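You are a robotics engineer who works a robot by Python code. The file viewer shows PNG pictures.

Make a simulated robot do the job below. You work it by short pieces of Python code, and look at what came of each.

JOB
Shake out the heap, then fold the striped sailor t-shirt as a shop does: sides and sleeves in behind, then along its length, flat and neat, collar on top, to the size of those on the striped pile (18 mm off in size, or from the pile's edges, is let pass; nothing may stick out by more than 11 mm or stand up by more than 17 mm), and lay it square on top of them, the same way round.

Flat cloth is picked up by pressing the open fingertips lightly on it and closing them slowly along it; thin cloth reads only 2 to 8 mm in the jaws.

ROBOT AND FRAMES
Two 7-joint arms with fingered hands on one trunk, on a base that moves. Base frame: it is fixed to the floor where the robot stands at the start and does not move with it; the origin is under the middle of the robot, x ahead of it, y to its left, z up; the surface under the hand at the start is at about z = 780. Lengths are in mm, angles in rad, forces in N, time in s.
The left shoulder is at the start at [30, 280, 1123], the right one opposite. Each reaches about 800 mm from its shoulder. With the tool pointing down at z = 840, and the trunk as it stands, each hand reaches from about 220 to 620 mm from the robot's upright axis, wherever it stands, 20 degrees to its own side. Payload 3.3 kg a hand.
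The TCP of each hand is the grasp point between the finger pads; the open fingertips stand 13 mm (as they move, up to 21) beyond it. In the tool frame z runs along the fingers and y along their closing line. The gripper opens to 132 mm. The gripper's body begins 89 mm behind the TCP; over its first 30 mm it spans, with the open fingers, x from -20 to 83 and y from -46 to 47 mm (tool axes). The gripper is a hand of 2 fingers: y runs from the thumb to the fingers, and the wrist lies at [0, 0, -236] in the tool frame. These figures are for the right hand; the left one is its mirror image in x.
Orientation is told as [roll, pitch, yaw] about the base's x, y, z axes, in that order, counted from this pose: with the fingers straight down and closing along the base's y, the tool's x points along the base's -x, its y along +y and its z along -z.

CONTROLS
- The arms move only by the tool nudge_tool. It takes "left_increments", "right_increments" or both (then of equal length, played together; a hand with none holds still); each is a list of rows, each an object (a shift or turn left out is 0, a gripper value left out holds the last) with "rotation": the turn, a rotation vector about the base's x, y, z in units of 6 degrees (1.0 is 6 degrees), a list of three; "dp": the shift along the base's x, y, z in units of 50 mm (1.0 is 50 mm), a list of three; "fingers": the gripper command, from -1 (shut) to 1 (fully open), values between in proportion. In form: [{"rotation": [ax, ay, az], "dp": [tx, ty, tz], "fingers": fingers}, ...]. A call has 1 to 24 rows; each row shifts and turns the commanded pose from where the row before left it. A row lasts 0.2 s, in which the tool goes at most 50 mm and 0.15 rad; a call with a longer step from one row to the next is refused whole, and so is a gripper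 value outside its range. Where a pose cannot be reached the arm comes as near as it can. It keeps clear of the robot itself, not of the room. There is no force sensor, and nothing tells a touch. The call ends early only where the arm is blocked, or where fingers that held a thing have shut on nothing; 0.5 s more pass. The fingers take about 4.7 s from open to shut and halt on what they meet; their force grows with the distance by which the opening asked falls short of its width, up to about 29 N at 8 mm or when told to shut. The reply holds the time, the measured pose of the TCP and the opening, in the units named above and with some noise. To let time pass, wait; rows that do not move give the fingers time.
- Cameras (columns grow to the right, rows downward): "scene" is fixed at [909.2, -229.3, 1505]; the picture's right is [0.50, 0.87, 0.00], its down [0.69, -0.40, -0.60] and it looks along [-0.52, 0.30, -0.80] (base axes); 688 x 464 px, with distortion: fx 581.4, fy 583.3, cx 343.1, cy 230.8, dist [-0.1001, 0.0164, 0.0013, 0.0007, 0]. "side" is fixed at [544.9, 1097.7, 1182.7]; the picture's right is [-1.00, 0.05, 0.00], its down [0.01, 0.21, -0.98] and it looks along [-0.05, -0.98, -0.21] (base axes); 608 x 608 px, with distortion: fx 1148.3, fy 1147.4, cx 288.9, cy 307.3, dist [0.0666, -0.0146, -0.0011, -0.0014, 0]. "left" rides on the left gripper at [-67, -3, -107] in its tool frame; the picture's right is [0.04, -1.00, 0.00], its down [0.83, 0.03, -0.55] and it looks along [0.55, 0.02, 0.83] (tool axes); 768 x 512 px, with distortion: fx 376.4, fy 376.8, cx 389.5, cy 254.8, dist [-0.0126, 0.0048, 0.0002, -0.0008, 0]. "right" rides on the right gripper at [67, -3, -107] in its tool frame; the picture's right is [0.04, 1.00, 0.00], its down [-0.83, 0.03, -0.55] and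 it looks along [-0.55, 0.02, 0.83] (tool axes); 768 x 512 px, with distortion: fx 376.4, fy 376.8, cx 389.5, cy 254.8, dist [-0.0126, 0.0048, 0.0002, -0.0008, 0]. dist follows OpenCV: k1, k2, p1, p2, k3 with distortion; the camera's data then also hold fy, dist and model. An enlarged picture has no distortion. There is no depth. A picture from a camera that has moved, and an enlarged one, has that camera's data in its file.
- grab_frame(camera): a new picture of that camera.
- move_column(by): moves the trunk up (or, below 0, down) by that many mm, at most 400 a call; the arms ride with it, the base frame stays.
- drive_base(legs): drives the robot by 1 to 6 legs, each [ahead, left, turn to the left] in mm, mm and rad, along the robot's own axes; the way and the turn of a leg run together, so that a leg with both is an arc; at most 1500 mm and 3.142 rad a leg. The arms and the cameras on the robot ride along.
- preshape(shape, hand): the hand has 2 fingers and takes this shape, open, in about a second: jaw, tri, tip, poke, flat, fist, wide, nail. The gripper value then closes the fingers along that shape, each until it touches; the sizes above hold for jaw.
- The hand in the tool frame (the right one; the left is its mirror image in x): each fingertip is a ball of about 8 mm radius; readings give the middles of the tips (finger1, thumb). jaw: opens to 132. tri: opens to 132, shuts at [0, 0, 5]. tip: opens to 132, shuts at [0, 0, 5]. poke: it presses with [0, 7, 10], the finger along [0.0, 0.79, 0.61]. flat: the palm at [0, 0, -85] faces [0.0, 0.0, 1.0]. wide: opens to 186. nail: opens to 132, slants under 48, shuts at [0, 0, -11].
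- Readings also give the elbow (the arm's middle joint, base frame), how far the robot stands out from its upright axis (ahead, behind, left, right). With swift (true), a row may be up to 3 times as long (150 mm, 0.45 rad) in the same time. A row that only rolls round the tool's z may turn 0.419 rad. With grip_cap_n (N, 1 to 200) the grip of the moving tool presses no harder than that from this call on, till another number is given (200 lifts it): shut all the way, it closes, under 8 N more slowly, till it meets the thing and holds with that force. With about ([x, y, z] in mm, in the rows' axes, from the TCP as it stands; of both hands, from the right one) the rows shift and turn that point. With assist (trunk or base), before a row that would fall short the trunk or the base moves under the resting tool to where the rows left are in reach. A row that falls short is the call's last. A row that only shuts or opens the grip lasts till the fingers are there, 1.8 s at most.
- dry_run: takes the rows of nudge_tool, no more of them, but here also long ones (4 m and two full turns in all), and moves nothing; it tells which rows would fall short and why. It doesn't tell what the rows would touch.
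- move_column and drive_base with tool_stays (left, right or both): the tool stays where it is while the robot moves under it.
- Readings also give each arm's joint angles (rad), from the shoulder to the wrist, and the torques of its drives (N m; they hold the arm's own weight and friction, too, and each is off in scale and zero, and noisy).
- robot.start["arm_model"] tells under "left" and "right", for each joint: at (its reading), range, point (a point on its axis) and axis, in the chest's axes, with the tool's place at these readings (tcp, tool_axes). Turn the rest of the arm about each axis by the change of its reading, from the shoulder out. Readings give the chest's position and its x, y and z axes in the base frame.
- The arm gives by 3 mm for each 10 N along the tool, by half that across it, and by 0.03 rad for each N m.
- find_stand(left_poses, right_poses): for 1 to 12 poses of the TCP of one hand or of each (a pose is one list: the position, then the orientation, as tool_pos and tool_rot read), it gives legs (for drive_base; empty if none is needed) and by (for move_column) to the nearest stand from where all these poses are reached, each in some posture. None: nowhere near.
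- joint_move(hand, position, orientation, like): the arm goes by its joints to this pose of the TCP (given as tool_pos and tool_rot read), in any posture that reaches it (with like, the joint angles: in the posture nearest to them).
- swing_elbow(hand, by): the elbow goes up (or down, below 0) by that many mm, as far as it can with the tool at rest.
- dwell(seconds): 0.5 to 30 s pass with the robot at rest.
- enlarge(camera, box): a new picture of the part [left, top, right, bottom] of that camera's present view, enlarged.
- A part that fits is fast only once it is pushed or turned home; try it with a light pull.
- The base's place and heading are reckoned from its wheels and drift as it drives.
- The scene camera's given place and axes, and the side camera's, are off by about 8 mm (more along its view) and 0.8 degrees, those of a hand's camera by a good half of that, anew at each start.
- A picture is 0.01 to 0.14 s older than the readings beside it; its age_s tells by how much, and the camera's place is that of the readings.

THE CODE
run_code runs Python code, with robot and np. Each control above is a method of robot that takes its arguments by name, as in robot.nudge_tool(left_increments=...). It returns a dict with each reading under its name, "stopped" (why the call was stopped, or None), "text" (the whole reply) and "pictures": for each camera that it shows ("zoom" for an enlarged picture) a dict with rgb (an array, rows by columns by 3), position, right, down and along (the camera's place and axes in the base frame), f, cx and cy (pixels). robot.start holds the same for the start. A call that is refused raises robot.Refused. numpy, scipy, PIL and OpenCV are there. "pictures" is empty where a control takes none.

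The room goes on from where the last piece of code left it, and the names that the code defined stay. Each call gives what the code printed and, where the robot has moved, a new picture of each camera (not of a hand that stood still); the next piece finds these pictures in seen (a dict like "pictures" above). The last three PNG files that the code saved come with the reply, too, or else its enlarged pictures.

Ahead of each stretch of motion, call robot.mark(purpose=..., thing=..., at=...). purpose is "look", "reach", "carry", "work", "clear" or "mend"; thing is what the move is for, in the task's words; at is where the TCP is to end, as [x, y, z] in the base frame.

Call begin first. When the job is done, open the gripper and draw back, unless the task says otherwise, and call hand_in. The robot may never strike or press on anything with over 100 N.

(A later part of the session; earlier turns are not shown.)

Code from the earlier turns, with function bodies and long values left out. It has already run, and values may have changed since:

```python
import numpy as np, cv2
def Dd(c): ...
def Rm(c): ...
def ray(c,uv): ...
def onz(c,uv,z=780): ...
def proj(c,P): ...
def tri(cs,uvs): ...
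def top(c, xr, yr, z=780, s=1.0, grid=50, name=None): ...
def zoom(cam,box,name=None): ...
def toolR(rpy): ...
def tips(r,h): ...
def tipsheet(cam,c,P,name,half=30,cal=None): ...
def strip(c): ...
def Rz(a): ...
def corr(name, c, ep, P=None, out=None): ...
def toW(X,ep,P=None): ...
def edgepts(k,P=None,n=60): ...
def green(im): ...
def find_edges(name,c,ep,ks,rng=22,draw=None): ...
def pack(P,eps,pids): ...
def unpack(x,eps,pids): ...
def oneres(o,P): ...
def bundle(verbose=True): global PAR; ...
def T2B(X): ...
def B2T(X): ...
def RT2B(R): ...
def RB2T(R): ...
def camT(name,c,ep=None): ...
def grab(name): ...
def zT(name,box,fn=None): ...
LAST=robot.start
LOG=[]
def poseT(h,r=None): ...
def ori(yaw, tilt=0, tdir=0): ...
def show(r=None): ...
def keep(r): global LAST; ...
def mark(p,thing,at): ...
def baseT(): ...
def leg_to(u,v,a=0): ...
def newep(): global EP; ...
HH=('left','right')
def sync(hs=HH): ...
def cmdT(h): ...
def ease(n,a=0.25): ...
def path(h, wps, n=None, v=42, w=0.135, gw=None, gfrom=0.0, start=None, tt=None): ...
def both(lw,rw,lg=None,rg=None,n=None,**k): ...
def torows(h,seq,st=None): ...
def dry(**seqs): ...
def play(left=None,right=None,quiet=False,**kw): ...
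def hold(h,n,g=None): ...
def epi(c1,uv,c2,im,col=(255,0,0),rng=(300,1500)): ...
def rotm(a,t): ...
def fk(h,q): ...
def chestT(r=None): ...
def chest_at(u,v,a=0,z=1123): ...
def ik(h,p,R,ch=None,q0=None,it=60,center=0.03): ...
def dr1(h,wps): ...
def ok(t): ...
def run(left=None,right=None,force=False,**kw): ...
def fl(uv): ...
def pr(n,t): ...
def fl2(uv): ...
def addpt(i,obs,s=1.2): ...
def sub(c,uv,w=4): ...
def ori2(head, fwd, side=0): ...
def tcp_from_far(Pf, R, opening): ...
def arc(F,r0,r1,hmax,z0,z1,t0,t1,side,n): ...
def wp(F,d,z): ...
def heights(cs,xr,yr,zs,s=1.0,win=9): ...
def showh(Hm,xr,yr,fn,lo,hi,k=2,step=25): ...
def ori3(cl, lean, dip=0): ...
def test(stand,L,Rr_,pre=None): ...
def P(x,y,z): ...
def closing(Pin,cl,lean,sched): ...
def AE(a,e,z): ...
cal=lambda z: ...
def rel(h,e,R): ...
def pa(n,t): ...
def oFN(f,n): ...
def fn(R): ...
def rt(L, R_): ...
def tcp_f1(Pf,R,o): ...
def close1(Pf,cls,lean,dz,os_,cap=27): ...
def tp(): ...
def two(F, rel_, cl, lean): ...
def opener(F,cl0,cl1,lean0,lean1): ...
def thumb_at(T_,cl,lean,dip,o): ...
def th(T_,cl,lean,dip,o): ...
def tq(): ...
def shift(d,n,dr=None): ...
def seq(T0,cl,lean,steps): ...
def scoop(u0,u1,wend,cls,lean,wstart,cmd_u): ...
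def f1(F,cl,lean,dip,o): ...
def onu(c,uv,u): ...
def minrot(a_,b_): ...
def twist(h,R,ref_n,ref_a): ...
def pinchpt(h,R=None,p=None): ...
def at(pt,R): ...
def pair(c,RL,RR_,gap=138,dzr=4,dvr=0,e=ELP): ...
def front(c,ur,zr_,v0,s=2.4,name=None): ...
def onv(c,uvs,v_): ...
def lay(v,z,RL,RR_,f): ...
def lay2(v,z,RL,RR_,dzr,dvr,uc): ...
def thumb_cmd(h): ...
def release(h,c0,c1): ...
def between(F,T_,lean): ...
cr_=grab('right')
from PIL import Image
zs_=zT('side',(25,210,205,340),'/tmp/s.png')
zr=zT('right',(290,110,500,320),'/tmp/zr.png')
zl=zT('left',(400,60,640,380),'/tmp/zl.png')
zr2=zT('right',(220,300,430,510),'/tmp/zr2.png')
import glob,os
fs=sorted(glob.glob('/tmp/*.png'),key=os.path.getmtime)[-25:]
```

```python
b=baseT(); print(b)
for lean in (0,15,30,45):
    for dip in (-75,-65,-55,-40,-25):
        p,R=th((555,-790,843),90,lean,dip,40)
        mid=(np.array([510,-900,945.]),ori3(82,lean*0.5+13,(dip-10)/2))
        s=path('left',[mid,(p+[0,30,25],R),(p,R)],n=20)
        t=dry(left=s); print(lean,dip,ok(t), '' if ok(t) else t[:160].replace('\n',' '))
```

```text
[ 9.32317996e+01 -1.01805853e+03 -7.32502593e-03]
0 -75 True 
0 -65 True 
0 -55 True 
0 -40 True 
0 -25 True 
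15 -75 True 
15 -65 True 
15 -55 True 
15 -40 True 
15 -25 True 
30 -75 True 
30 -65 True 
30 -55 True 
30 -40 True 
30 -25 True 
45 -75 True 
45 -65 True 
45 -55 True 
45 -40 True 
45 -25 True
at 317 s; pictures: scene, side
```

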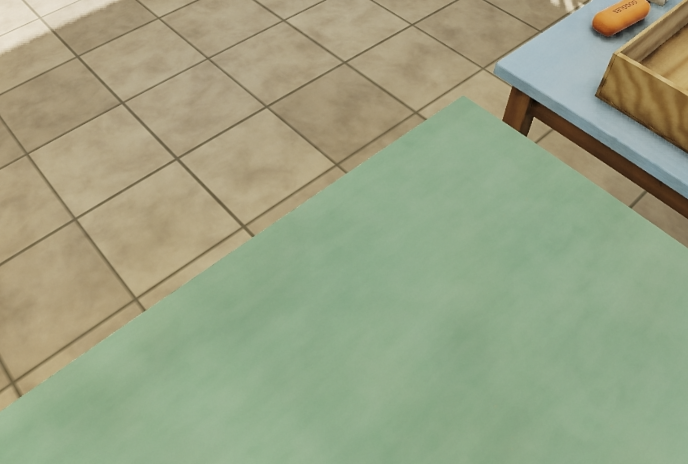

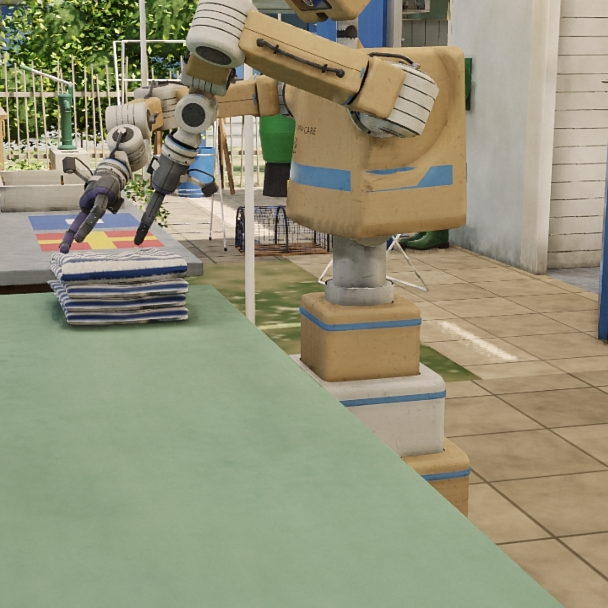

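```python
def balls(p,R,o):
    return p+R@np.array([0,o/2+8,5]), p+R@np.array([0,-o/2-8,5])
pp,Rp=th((556,-768,847),90,15,-62,48)
w=[(np.array([492,-1020,918.]),ori3(76,24,-16)),(np.array([530,-860,945.]),ori3(86,18,-42)),(np.array([552,-775,915.]),ori3(90,15,-58)),(pp,Rp)]
s=path('left',w,v=36,gw=48)
for p,R,g in s:
    F,T_=balls(p,R,48); print(F.round(0),T_.round(0))
print(dry(left=s))
```

```text
[  479. -1076.   896.] [  498. -1016.   883.]
[  483. -1063.   913.] [  500. -1003.   898.]
[  489. -1041.   928.] [ 503. -981.  908.]
[  496. -1012.   939.] [ 508. -954.  913.]
[ 505. -979.  948.] [ 515. -924.  918.]
[ 514. -946.  955.] [ 521. -893.  920.]
[ 523. -912.  960.] [ 528. -862.  921.]
[ 532. -879.  963.] [ 535. -833.  919.]
[ 541. -839.  959.] [ 543. -797.  911.]
[ 550. -805.  949.] [ 550. -768.  897.]
[ 554. -796.  934.] [ 554. -763.  879.]
[ 556. -796.  915.] [ 556. -765.  859.]
[ 556. -798.  904.] [ 556. -768.  847.]
every row is in reach
left fingertips at the last pose, as now bent (base frame): [[717.0, -659.0, 900.0], [711.0, -633.0, 850.0]]
at 317 s; pictures: scene, side
```

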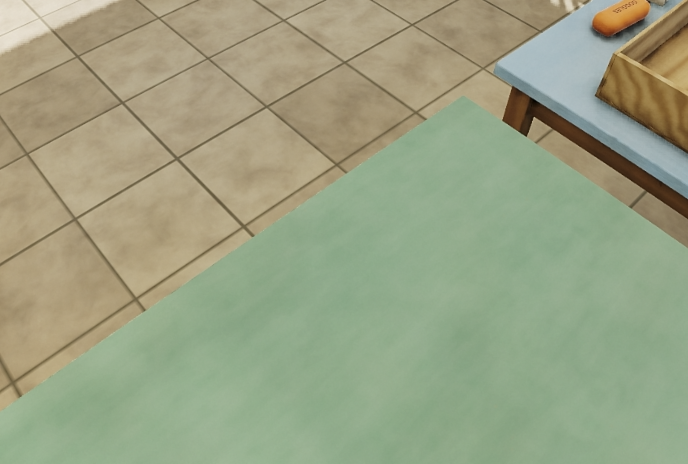

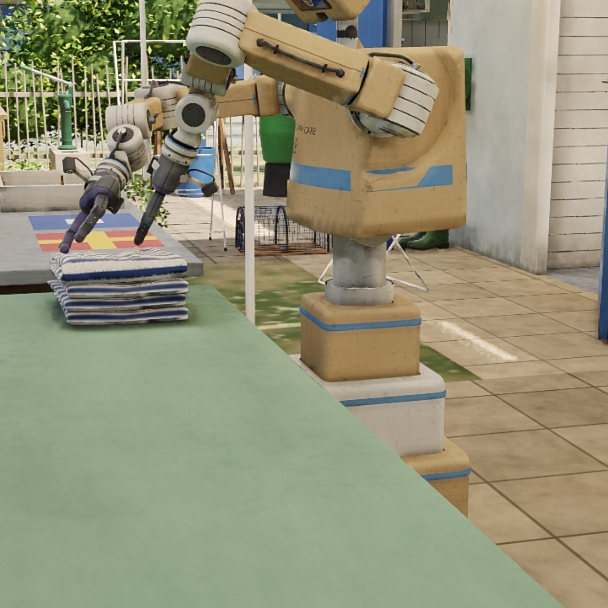

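```python
mark('mend','the striped sailor t-shirt: take its fold end to draw it square on the pile',pp)
r=run(left=s); show(); tq()
cl_=grab('left'); cr_=grab('right')
zl=zT('left',(234,106,534,306),'/tmp/zl.png'); zd=zT('side',(25,210,205,340),'/tmp/zd.png')
```

```text
t 321.1 stopped None base [316.4, -978.3, 0.222] chestT [  107. -1018.  1118.]
  left [ 555.1 -780.7  878.5] rpy [  62.7    6.8 -166.7] w 46.2 [[-0.7, 32.0, 4.2], [0.6, -32.4, 4.9]] q [1.538, 1.154, -1.827, 1.651, -0.33, 0.642, 0.946] elb [ 266. -484. 1099.]
  right [  607.4 -1040.9   873.7] rpy [ -36.9   38.8 -179.5] w 40.3 [[-0.3, 28.8, 5.5], [0.3, -28.9, 4.0]] q [1.511, 0.515, -1.623, 1.773, -0.588, -0.361, -2.361] elb [  388. -1418.  1087.]
  err left [ 0.4 -2.   1. ]
t 321.1 stopped None base [316.4, -978.3, 0.222] chestT [  107. -1018.  1118.]
  left [ 555.1 -780.7  878.5] rpy [  62.7    6.8 -166.7] w 46.2 [[-0.7, 32.0, 4.2], [0.6, -32.4, 4.9]] q [1.538, 1.154, -1.827, 1.651, -0.33, 0.642, 0.946] elb [ 266. -484. 1099.]
  right [  607.4 -1040.9   873.7] rpy [ -36.9   38.8 -179.5] w 40.3 [[-0.3, 28.8, 5.5], [0.3, -28.9, 4.0]] q [1.511, 0.515, -1.623, 1.773, -0.588, -0.361, -2.361] elb [  388. -1418.  1087.]
left [[555.6, -799.5, 904.7], [556.8, -769.5, 847.8]]
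right [[620.9, -1060.6, 856.6], [598.5, -1015.5, 884.9]]
at 321 s; pictures: scene, left, side, zl.png, zd.png
```

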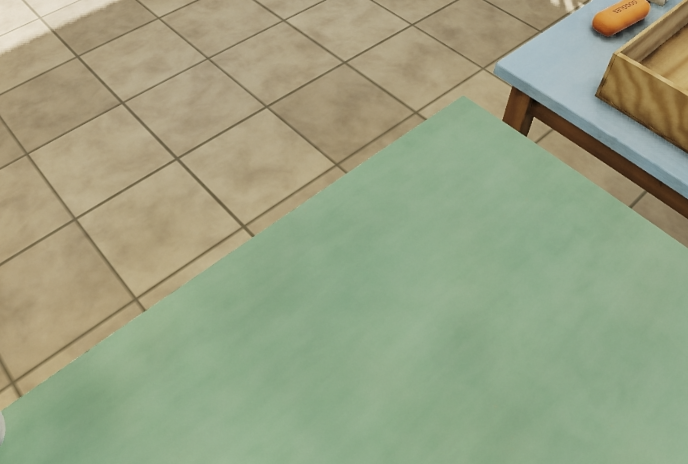

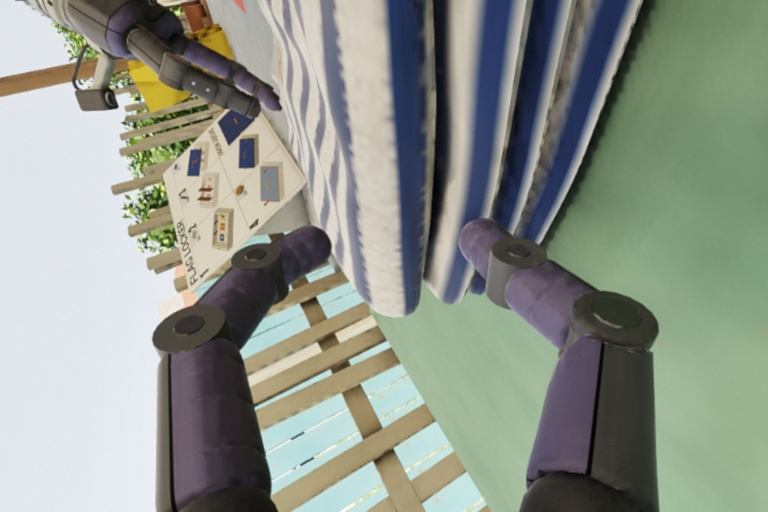

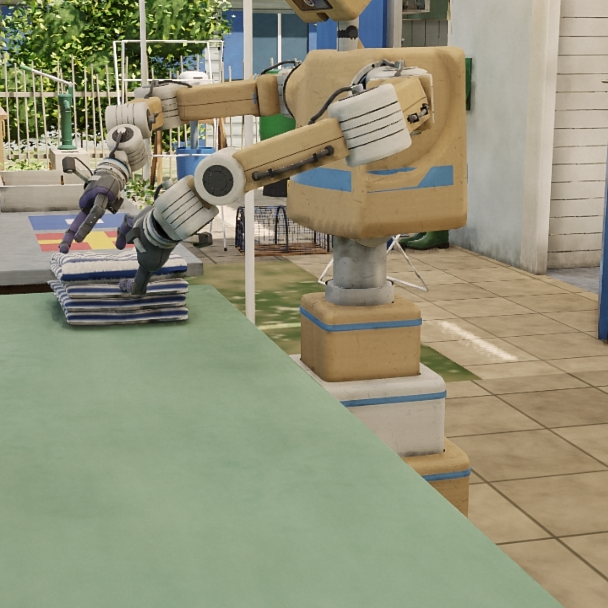

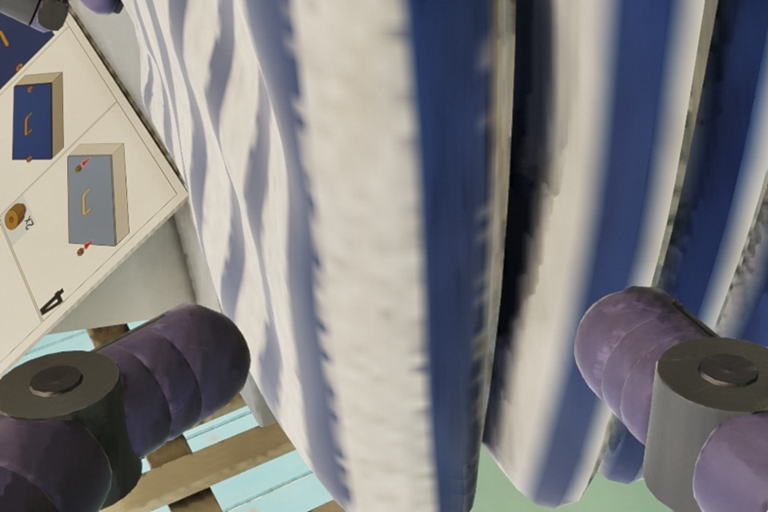

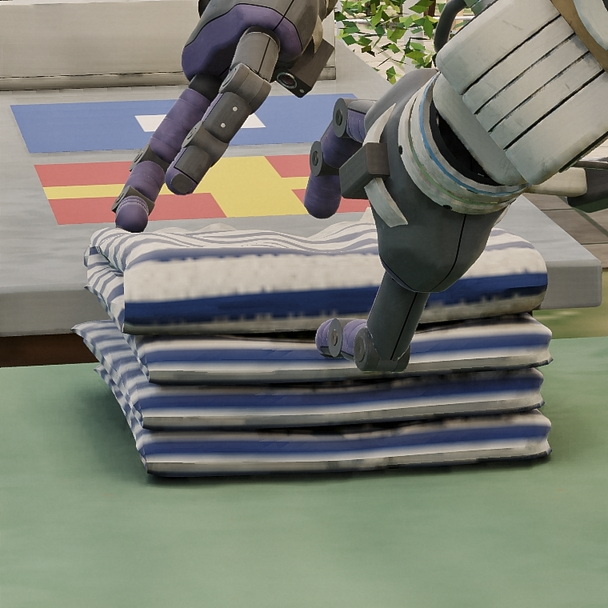

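```python
def prof(uvl,uvs,u,cA,cB):
    best=None
    for v in np.arange(-850,-770,0.25):
        A=onv(cA,uvl,v);B=onv(cB,uvs,v)
        za=np.interp(u,A[np.argsort(A[:,0]),0],A[np.argsort(A[:,0]),2]); zb=np.interp(u,B[np.argsort(B[:,0]),0],B[np.argsort(B[:,0]),2])
        if best is None or abs(za-zb)<best[0]: best=(abs(za-zb),v,za)
    return np.round(best,1)
# check of the side camera on the thumb ball
print('thumb in zd',proj(zd,np.array([[556.8,-769.5,847.8],[555.6,-799.5,904.7],[620.9,-1060.6,856.6]])).round(0).tolist())
Fs={'white/blue low':([(409,0),(422,200),(430,350),(437,500)],[(130,302),(300,292),(400,285),(500,277)]),
'blue/white up':([(292,0),(308,200),(322,350),(345,480)],[(130,262),(300,257),(400,253),(500,248)]),
'blue/white under':([(490,0),(486,200),(478,350),(468,480)],[(130,323),(300,317),(400,308),(500,298)]),
'bottom':([(514,0),(508,200),(495,350),(483,440)],[(130,333),(300,333),(400,327),(500,316)]),
'pile blue up':([(620,0),(602,200),(580,330),(535,490)],[(150,352),(300,358),(400,355),(500,343)]),
'pile blue low':([(675,0),(650,200),(610,400),(578,495)],[(150,369),(300,372),(400,368),(500,357)])}
for k,(a_,b_) in Fs.items(): print('%-18s'%k,[prof(a_,b_,u,zl,zs_).tolist() for u in (530,556,590)])
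print(np.round(zl['position'],1))
```

```text
thumb in zd [[337.0, 334.0], [327.0, 197.0], [135.0, 218.0]]
white/blue low     [[0.0, -815.8, 859.7], [0.0, -814.2, 859.5], [0.0, -812.8, 859.3]]
blue/white up      [[0.0, -830.8, 872.2], [0.0, -835.0, 871.6], [0.0, -838.0, 871.6]]
blue/white under   [[0.0, -810.0, 850.1], [0.0, -811.2, 848.8], [0.0, -812.5, 848.3]]
bottom             [[0.0, -819.2, 839.7], [0.0, -818.0, 839.7], [0.0, -816.8, 841.0]]
pile blue up       [[0.1, -806.2, 829.5], [0.0, -802.8, 830.7], [0.0, -800.8, 833.3]]
pile blue low      [[0.1, -799.8, 824.7], [0.0, -796.5, 825.7], [0.0, -794.5, 827.7]]
[ 454.3 -701.   921.9]
at 321 s; pictures: none, as the robot has not moved
```

```python
z3=zT('left',(330,240,500,353),'/tmp/z3.png')
z4=zT('right',(0,50,300,400),'/tmp/z4.png')
print(onu(cl_,[(405,316),(385,314),(416,308),(360,296),(452,303),(440,300),(426,282),(465,296)],644).round(1))
```

```text
[ 644.  -805.9  862. ]
at 321 s; pictures: z3.png, z4.png
```

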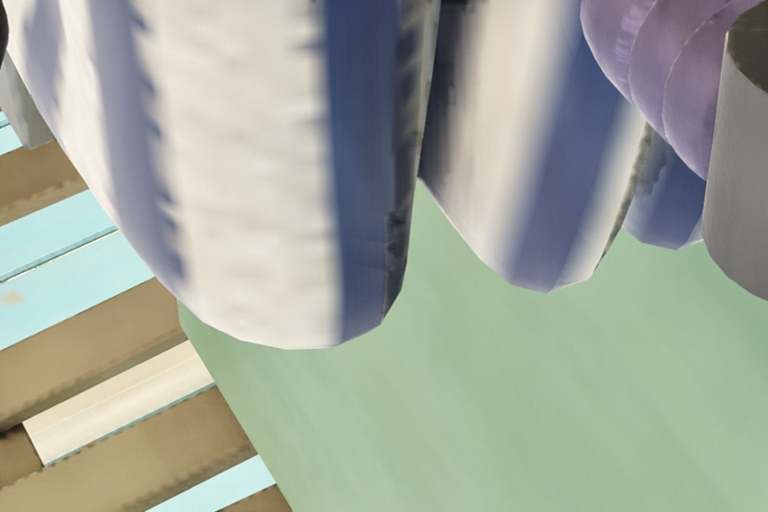

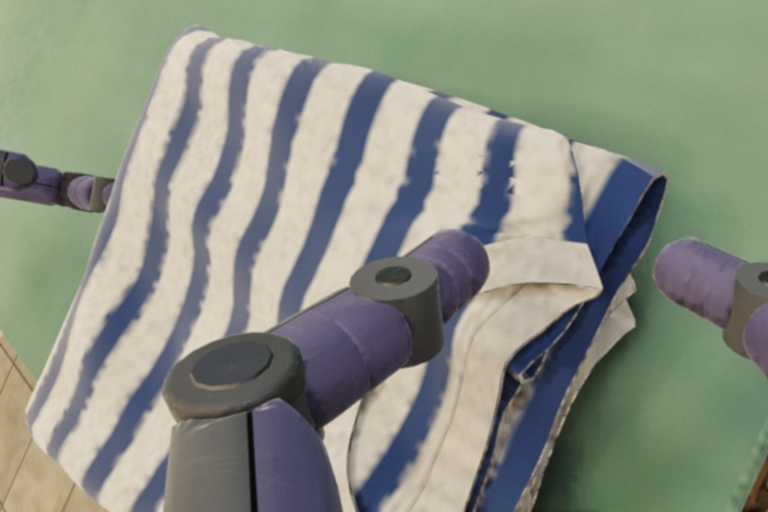

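```python
pts=[(90,190),(150,270),(200,320),(270,347),(330,348),(382,322),(406,275),(418,180)]
print('mine',[onu(z3,q,646).round(1).tolist() for q in pts])
pts=[(420,180),(465,245),(510,285),(548,292),(592,275)]
print('pile',[onu(z3,q,638).round(1).tolist() for q in pts])
# top silhouette of the roll from the right camera
for z in (872,876,880): print(z,onz(z4,[(190,28),(150,100),(108,210),(70,320),(30,420)],z).round(0).tolist())
```

```text
mine [[646.0, -846.8, 879.2], [646.0, -830.0, 877.8], [646.0, -819.4, 875.5], [646.0, -811.0, 869.4], [646.0, -806.9, 862.7], [646.0, -806.9, 854.6], [646.0, -811.8, 847.9], [646.0, -824.8, 837.8]]
pile [[638.0, -819.5, 841.1], [638.0, -807.4, 841.7], [638.0, -799.1, 840.2], [638.0, -795.8, 836.6], [638.0, -795.1, 830.1]]
872 [[640.0, -815.0, 872.0], [604.0, -808.0, 872.0], [552.0, -813.0, 872.0], [503.0, -823.0, 872.0], [458.0, -826.0, 872.0]]
876 [[638.0, -825.0, 876.0], [604.0, -818.0, 876.0], [554.0, -824.0, 876.0], [507.0, -833.0, 876.0], [463.0, -836.0, 876.0]]
880 [[637.0, -835.0, 880.0], [604.0, -829.0, 880.0], [556.0, -834.0, 880.0], [510.0, -843.0, 880.0], [468.0, -846.0, 880.0]]
at 321 s; pictures: none, as the robot has not moved
```

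```python
p1,R1=th((549,-797,845),90,14,-69,35); p2,R2=th((548,-809,845.5),90,14,-70,35)
e=np.array([0.4,-1.5,0.8])
s=path('left',[(p1-e,R1),(p2-e,R2)],n=7,gw=36)
for p,R,g in s:
    F,T_=balls(p+e,R,35); print(F.round(0),T_.round(1))
mark('mend','the striped sailor t-shirt: take its fold end to draw it square on the pile',p2)
r=run(left=s); tq()
cl_=grab('left'); zl=zT('left',(264,136,534,316),'/tmp/zl.png'); zd=zT('side',(25,210,205,340),'/tmp/zd.png')
```

```text
[ 555. -797.  897.] [ 555.4 -773.8  852. ]
[ 553. -800.  895.] [ 553.4 -777.9  849.1]
[ 552. -804.  893.] [ 551.6 -783.3  847. ]
[ 550. -809.  893.] [ 550.2 -789.6  845.6]
[ 549. -815.  893.] [ 549.1 -796.5  845. ]
[ 548. -823.  893.] [ 548.3 -804.8  845.2]
[ 548. -826.  893.] [ 548.  -809.   845.5]
t 323.0 stopped None base [316.4, -978.3, 0.222] chestT [  107. -1018.  1118.]
  left [ 547.4 -813.1  872.7] rpy [  70.2    4.8 -166.7] w 35.1 [[0.0, 26.4, 4.8], [0.2, -24.8, 4.0]] q [1.379, 1.115, -1.773, 1.649, -0.157, 0.661, 0.995] elb [ 272. -489. 1076.]
  right [  607.3 -1041.1   873.6] rpy [ -37.    38.8 -179.5] w 40.3 [[-0.3, 28.8, 5.5], [0.3, -28.9, 4.0]] q [1.511, 0.515, -1.623, 1.772, -0.588, -0.361, -2.361] elb [  388. -1418.  1087.]
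  err left [ 1.  -1.5  2.4]
left [[548.6, -826.7, 895.8], [548.6, -808.1, 848.1]]
right [[620.9, -1060.7, 856.5], [598.5, -1015.7, 884.9]]
at 323 s; pictures: scene, left, side, zl.png, zd.png
```

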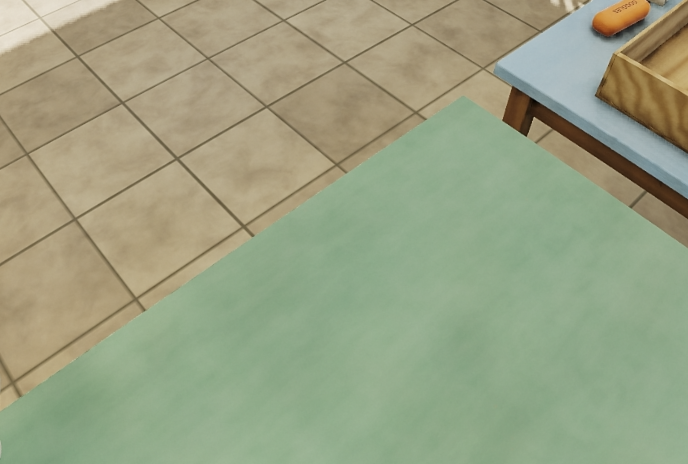

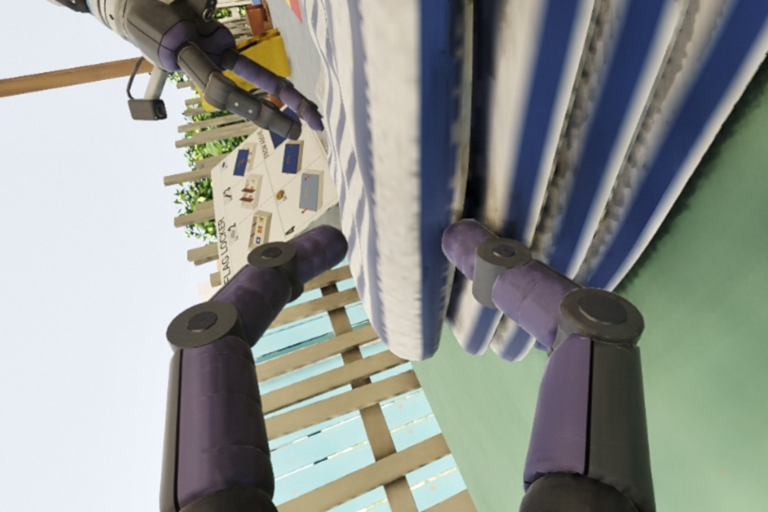

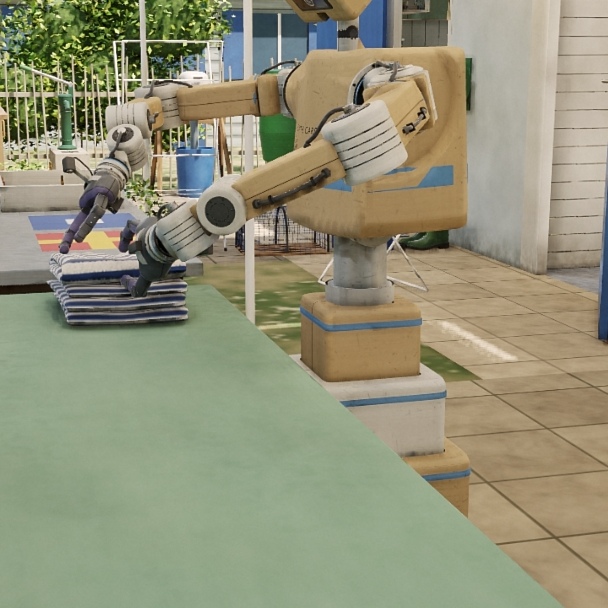

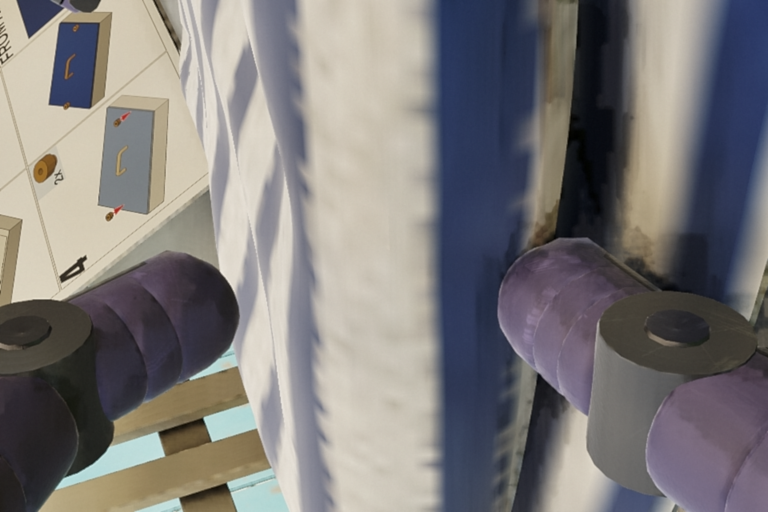

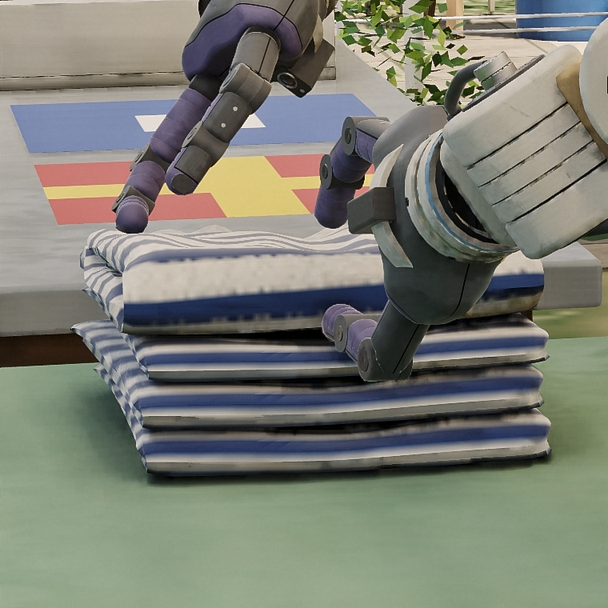

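```python
zrb=zT('right',(290,110,500,320),'/tmp/zrb.png')
z3b=zT('left',(370,270,560,396),'/tmp/z3b.png')
A=zs_['rgb'].astype(float);B=zd['rgb'].astype(float)
im=np.stack([A.mean(2),B.mean(2),B.mean(2)],2).astype(np.uint8)
Image.fromarray(im[200:500,50:580]).resize((1060,600),Image.BICUBIC).save('/tmp/d.png')
print(LAST['text'])
```

```text
time: 323.0
left_tool_pos: [712.1, -675.5, 872.7]
left_tool_rot: [1.225, 0.084, -2.681]
left_grip_width: 35.1
left_shape: jaw
left_fingertips: [[0.0, 26.4, 4.8], [0.2, -24.8, 4.0]]
left_joint angles: [1.379, 1.115, -1.773, 1.649, -0.157, 0.661, 0.995]
left_joint torques: [8.69, 1.54, 3.66, 1.05, 0.17, -0.08, 0.05]
left_elbow: [370.0, -423.0, 1076.0]
right_tool_pos: [822.3, -883.9, 873.6]
right_tool_rot: [-0.646, 0.677, -2.904]
right_grip_width: 40.3
right_shape: jaw
right_fingertips: [[-0.3, 28.8, 5.5], [0.3, -28.9, 4.0]]
right_joint angles: [1.511, 0.515, -1.623, 1.772, -0.588, -0.361, -2.361]
right_joint torques: [13.73, -0.3, 6.77, 0.28, 1.28, -0.09, -0.01]
right_elbow: [694.0, -1301.0, 1087.0]
left joints allow a turn about the tool's z of: [4.189, -2.094]
trunk travel left (down, up): [-400.0, 361.0]
robot x, y, heading: [316.4, -978.3, 0.222]
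stands out: [540.0, 290.0, 600.0, 460.0]
chest position: [329.5, -974.8, 1118.1]
chest axes: [[0.973, 0.224, -0.0557], [-0.2244, 0.9745, -0.001], [0.054, 0.0135, 0.9984]]
at 323 s; pictures: zrb.png, z3b.png, d.png
```

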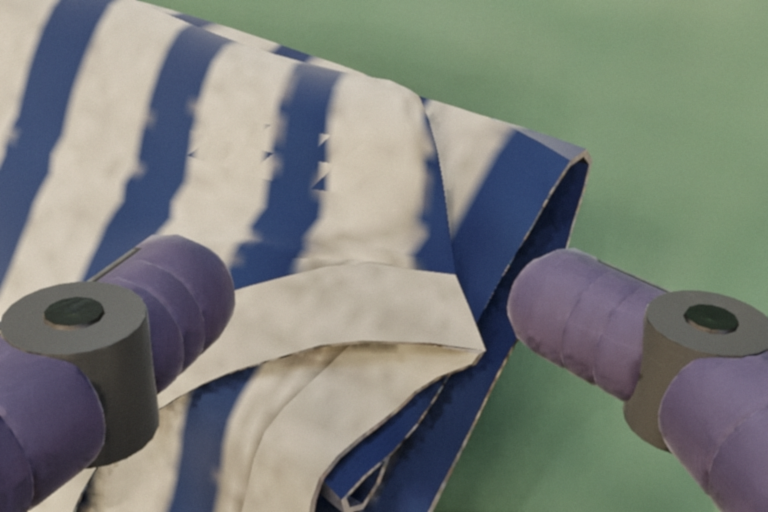

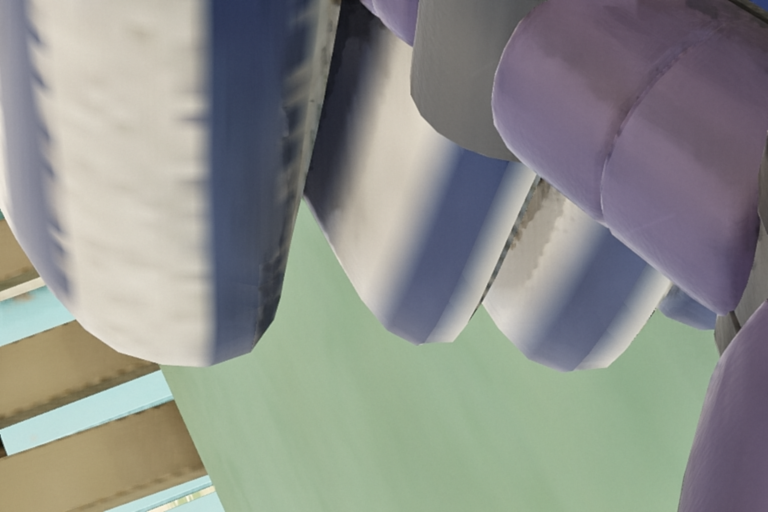

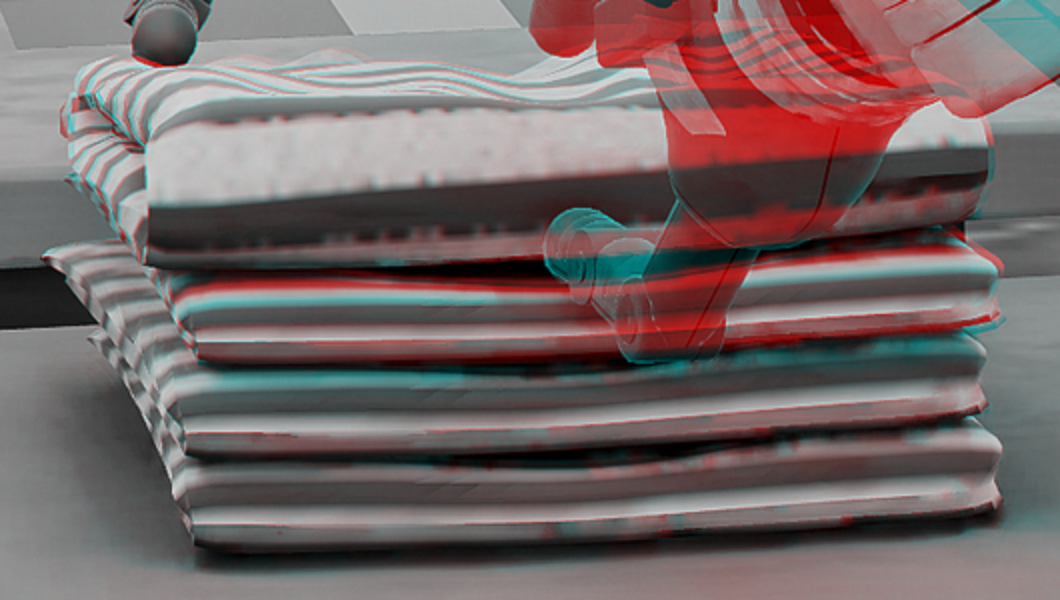

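```python
for e in LOG[-3:]: print(e['time'],e['left_joint torques'],e['left_joint angles'])
print('mine',[onu(z3b,q,646).round(1).tolist() for q in [(5,200),(70,310),(120,352),(205,366),(252,352),(275,320),(303,200)]])
print('top ',[onu(z3b,q,639).round(1).tolist() for q in [(305,203),(350,285),(385,328),(422,344),(455,341),(482,305)]])
print('2nd ',[onu(z3b,q,644).round(1).tolist() for q in [(484,308),(525,352),(572,371),(607,366),(645,325),(668,285)]])
print('3rd ',[onu(z3b,q,640).round(1).tolist() for q in [(662,312),(690,328),(715,329)]])
print('2nd before',[onu(z3,q,644).round(1).tolist() for q in [(626,230),(640,242),(675,249),(700,240)]])
print('far tip',onz(zrb,[(483,351)],854).round(1),'hem corner',onz(zrb,[(589,156)],846).round(1),'shoulder',onz(zrb,[(420,97)],854).round(1))
print('before ',onz(zr,[(414,327)],854).round(1),onz(zr,[(522,140)],846).round(1),onz(zr,[(360,80)],854).round(1))
zz=zT('left',(400,170,560,290),'/tmp/zz.png'); z5=zT('side',(100,255,160,310),'/tmp/z5.png'); z6=zT('right',(220,230,500,510),'/tmp/z6.png')
```

```text
317.4 [12.68, 3.16, 4.17, -0.91, 0.06, -0.4, 0.04] [2.025, -0.044, -1.827, 1.866, -1.054, -0.162, 1.655]
321.1 [11.44, 1.13, 5.21, 1.1, 0.89, 0.2, 0.06] [1.538, 1.154, -1.827, 1.651, -0.33, 0.642, 0.946]
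323.0 [8.69, 1.54, 3.66, 1.05, 0.17, -0.08, 0.05] [1.379, 1.115, -1.773, 1.649, -0.157, 0.661, 0.995]
mine [[646.0, -853.2, 877.0], [646.0, -831.9, 874.3], [646.0, -823.1, 870.0], [646.0, -816.6, 859.7], [646.0, -816.1, 852.7], [646.0, -819.4, 847.5], [646.0, -836.0, 834.7]]
top  [[639.0, -831.6, 837.2], [639.0, -817.1, 837.4], [639.0, -809.4, 836.1], [639.0, -805.4, 832.6], [639.0, -804.2, 828.2], [639.0, -807.5, 822.0]]
2nd  [[644.0, -809.1, 819.8], [644.0, -801.1, 818.1], [644.0, -796.3, 813.7], [644.0, -795.2, 808.8], [644.0, -798.5, 800.4], [644.0, -802.6, 793.7]]
3rd  [[640.0, -797.8, 799.2], [640.0, -794.4, 797.1], [640.0, -793.0, 794.1]]
2nd before [[644.0, -801.9, 818.8], [644.0, -799.4, 818.3], [644.0, -796.1, 815.0], [644.0, -795.6, 811.1]]
far tip [[  608.8 -1051.    854. ]] hem corner [[  644.6 -1050.4   846. ]] shoulder [[  643.9 -1021.6   854. ]]
before  [[  607.3 -1040.2   854. ]] [[  643.3 -1040.    846. ]] [[  643.1 -1010.5   854. ]]
at 323 s; pictures: zz.png, z5.png, z6.png
```

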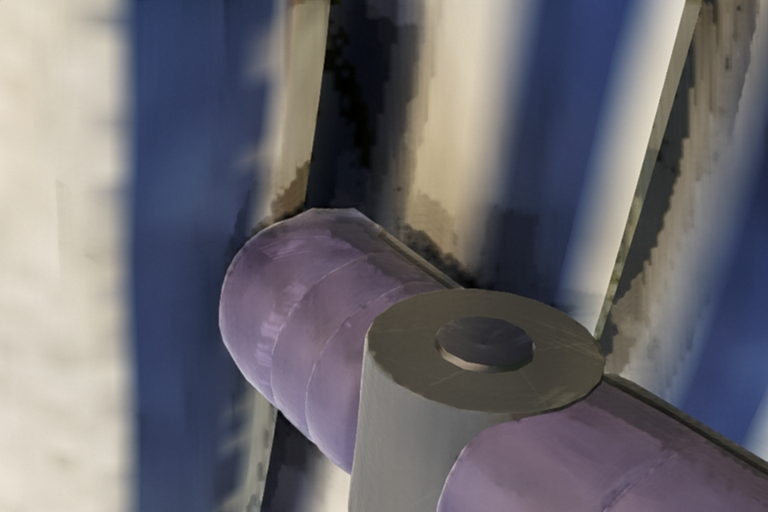

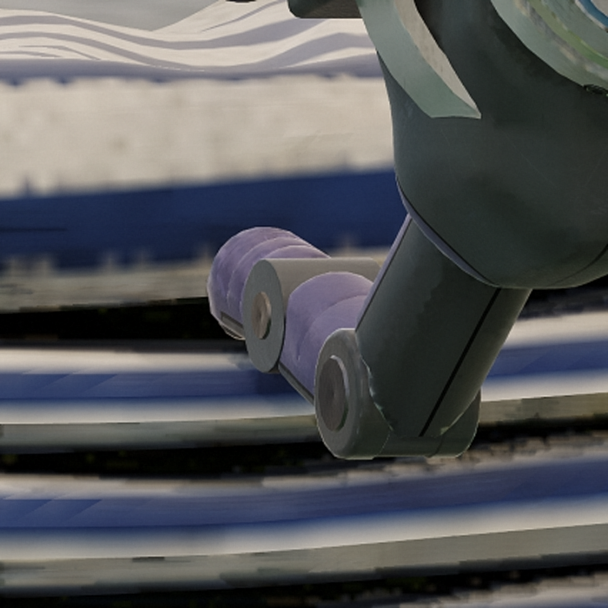

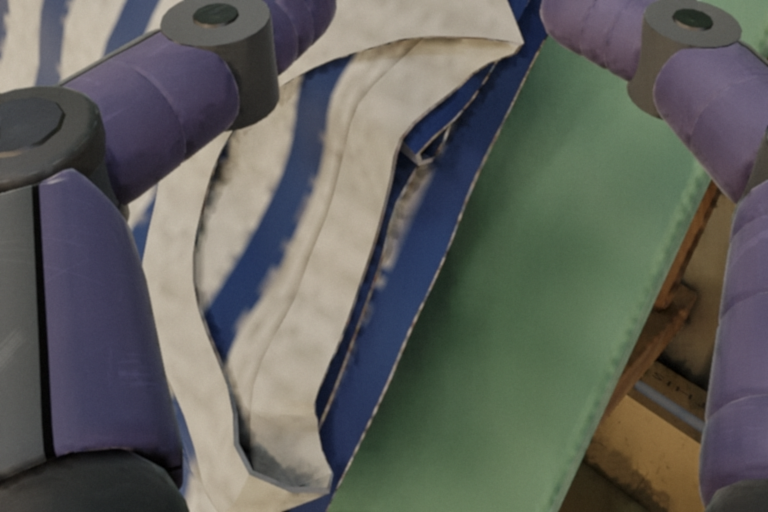

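```python
e=np.array([0.5,-1.2,1.0])
p1,R1=th((548,-807.5,850),90,14,-56,35); p2,R2=th((548,-814,850),90,14,-56,35)
s=path('left',[(p1-e,R1)],n=4)
s+=path('left',[(p2-e,R2)],n=2,start=(p1-e,R1))
mark('mend','the striped sailor t-shirt: pinch its fold end',p2)
r=run(left=s); tq(); print(r['left_joint torques'])
zz=zT('left',(264,136,534,316),'/tmp/zl.png'); z3c=zT('left',(340,230,530,356),'/tmp/z3c.png'); zd=zT('side',(25,210,205,340),'/tmp/zd.png')
```

```text
t 325.0 stopped None base [316.4, -978.2, 0.222] chestT [  107. -1018.  1118.]
  left [ 546.9 -823.8  873.8] rpy [  56.5    7.8 -168.2] w 35.9 [[0.0, 26.4, 4.8], [0.7, -27.9, 4.9]] q [1.613, 1.084, -1.855, 1.789, -0.4, 0.431, 1.005] elb [ 285. -495. 1108.]
  right [  607.3 -1040.8   873.7] rpy [ -36.9   38.8 -179.5] w 40.3 [[-0.3, 28.8, 5.5], [0.3, -28.9, 4.0]] q [1.511, 0.513, -1.623, 1.772, -0.588, -0.361, -2.361] elb [  388. -1418.  1087.]
  err left [ 0.6 -0.8  0.9]
left [[548.1, -842.5, 893.0], [548.7, -811.9, 848.2]]
right [[620.8, -1060.4, 856.6], [598.5, -1015.4, 884.9]]
[10.07, 0.27, 4.66, 0.92, 0.73, 0.25, 0.04]
at 325 s; pictures: scene, left, side, zl.png, z3c.png, zd.png
```

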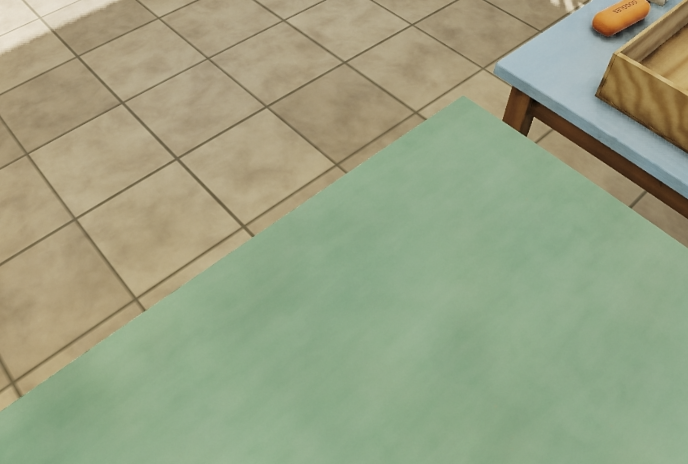

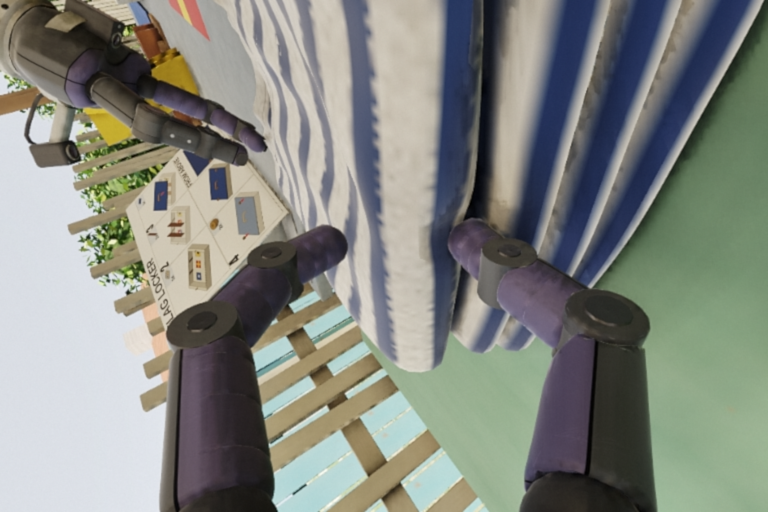

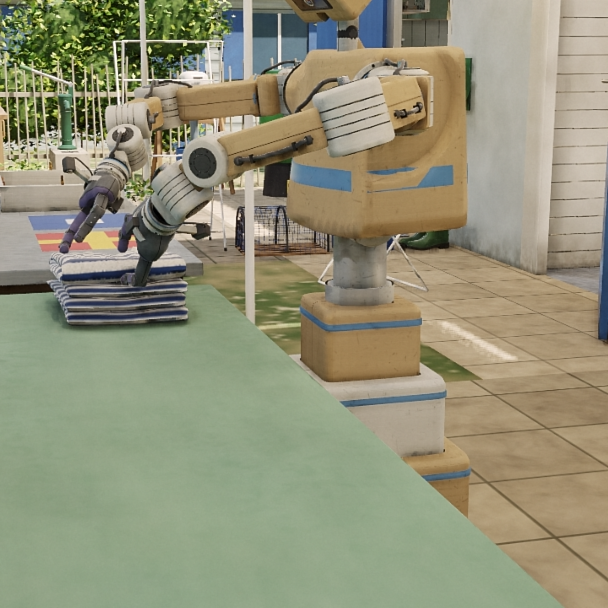

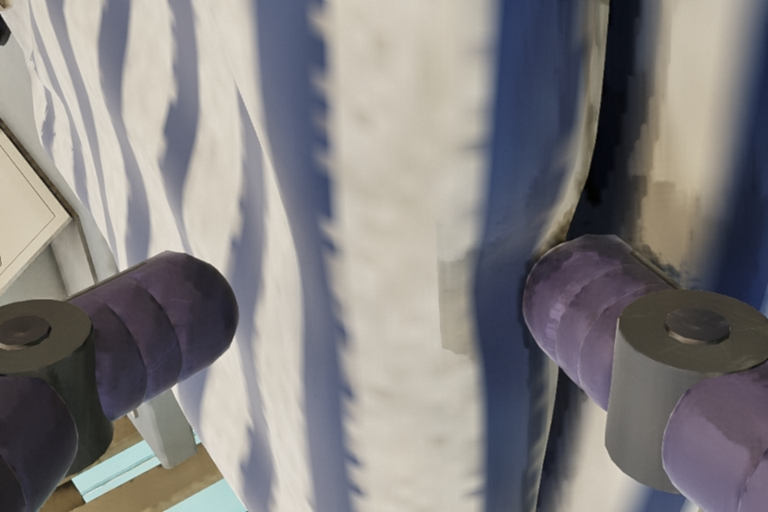

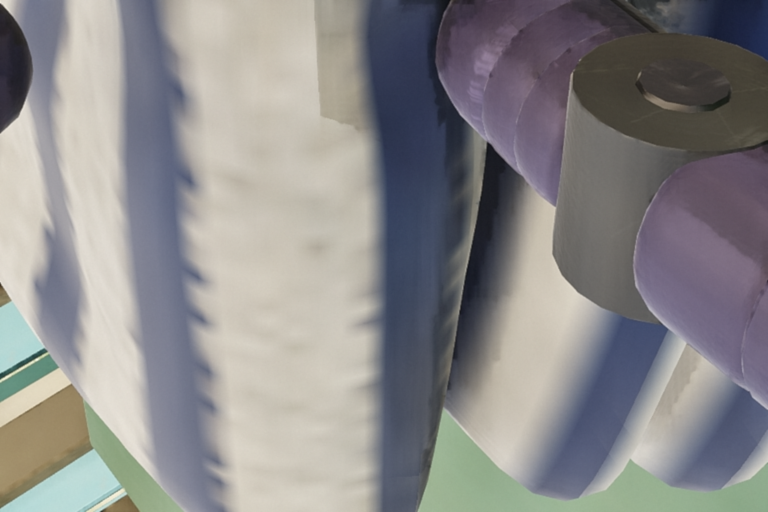

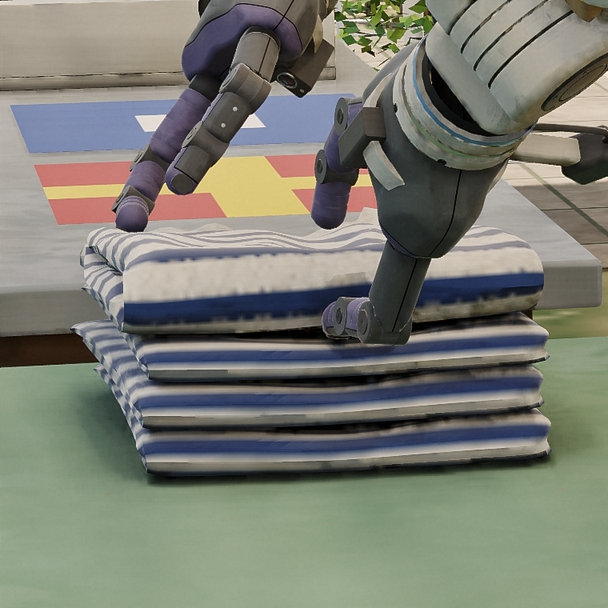

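```python
p,R=cmdT('left'); d=np.array([0,3,-4.0])
s=[(p+d*k,R,0) for k in (0.2,0.55,0.85,1.0,1.0,1.0)]
r=run(left=s); tq(); print(r['left_joint torques'])
zz=zT('left',(264,136,534,316),'/tmp/zl.png'); zrc=zT('right',(0,30,520,512),'/tmp/zr.png'); zd=zT('side',(25,210,205,340),'/tmp/zd.png')
```

```text
t 326.7 stopped None base [316.4, -978.3, 0.222] chestT [  107. -1018.  1118.]
  left [ 547.1 -822.3  869.5] rpy [  56.7    7.7 -168.2] w 0.0 [[0.0, 11.1, 7.0], [-0.1, -7.9, 6.2]] q [1.599, 1.084, -1.859, 1.778, -0.391, 0.436, 0.995] elb [ 284. -494. 1106.]
  right [  607.4 -1040.9   873.7] rpy [ -36.9   38.8 -179.5] w 40.3 [[-0.3, 28.8, 5.5], [0.3, -28.9, 4.0]] q [1.511, 0.513, -1.623, 1.773, -0.588, -0.363, -2.36] elb [  388. -1418.  1087.]
  err left [ 0.8 -2.3  0.6]
left [[548.8, -834.2, 874.9], [548.5, -822.9, 859.6]]
right [[620.9, -1060.6, 856.6], [598.5, -1015.5, 884.9]]
[11.57, 0.77, 5.34, 0.87, 0.98, 0.21, 0.04]
at 327 s; pictures: scene, left, side, zl.png, zr.png, zd.png
```

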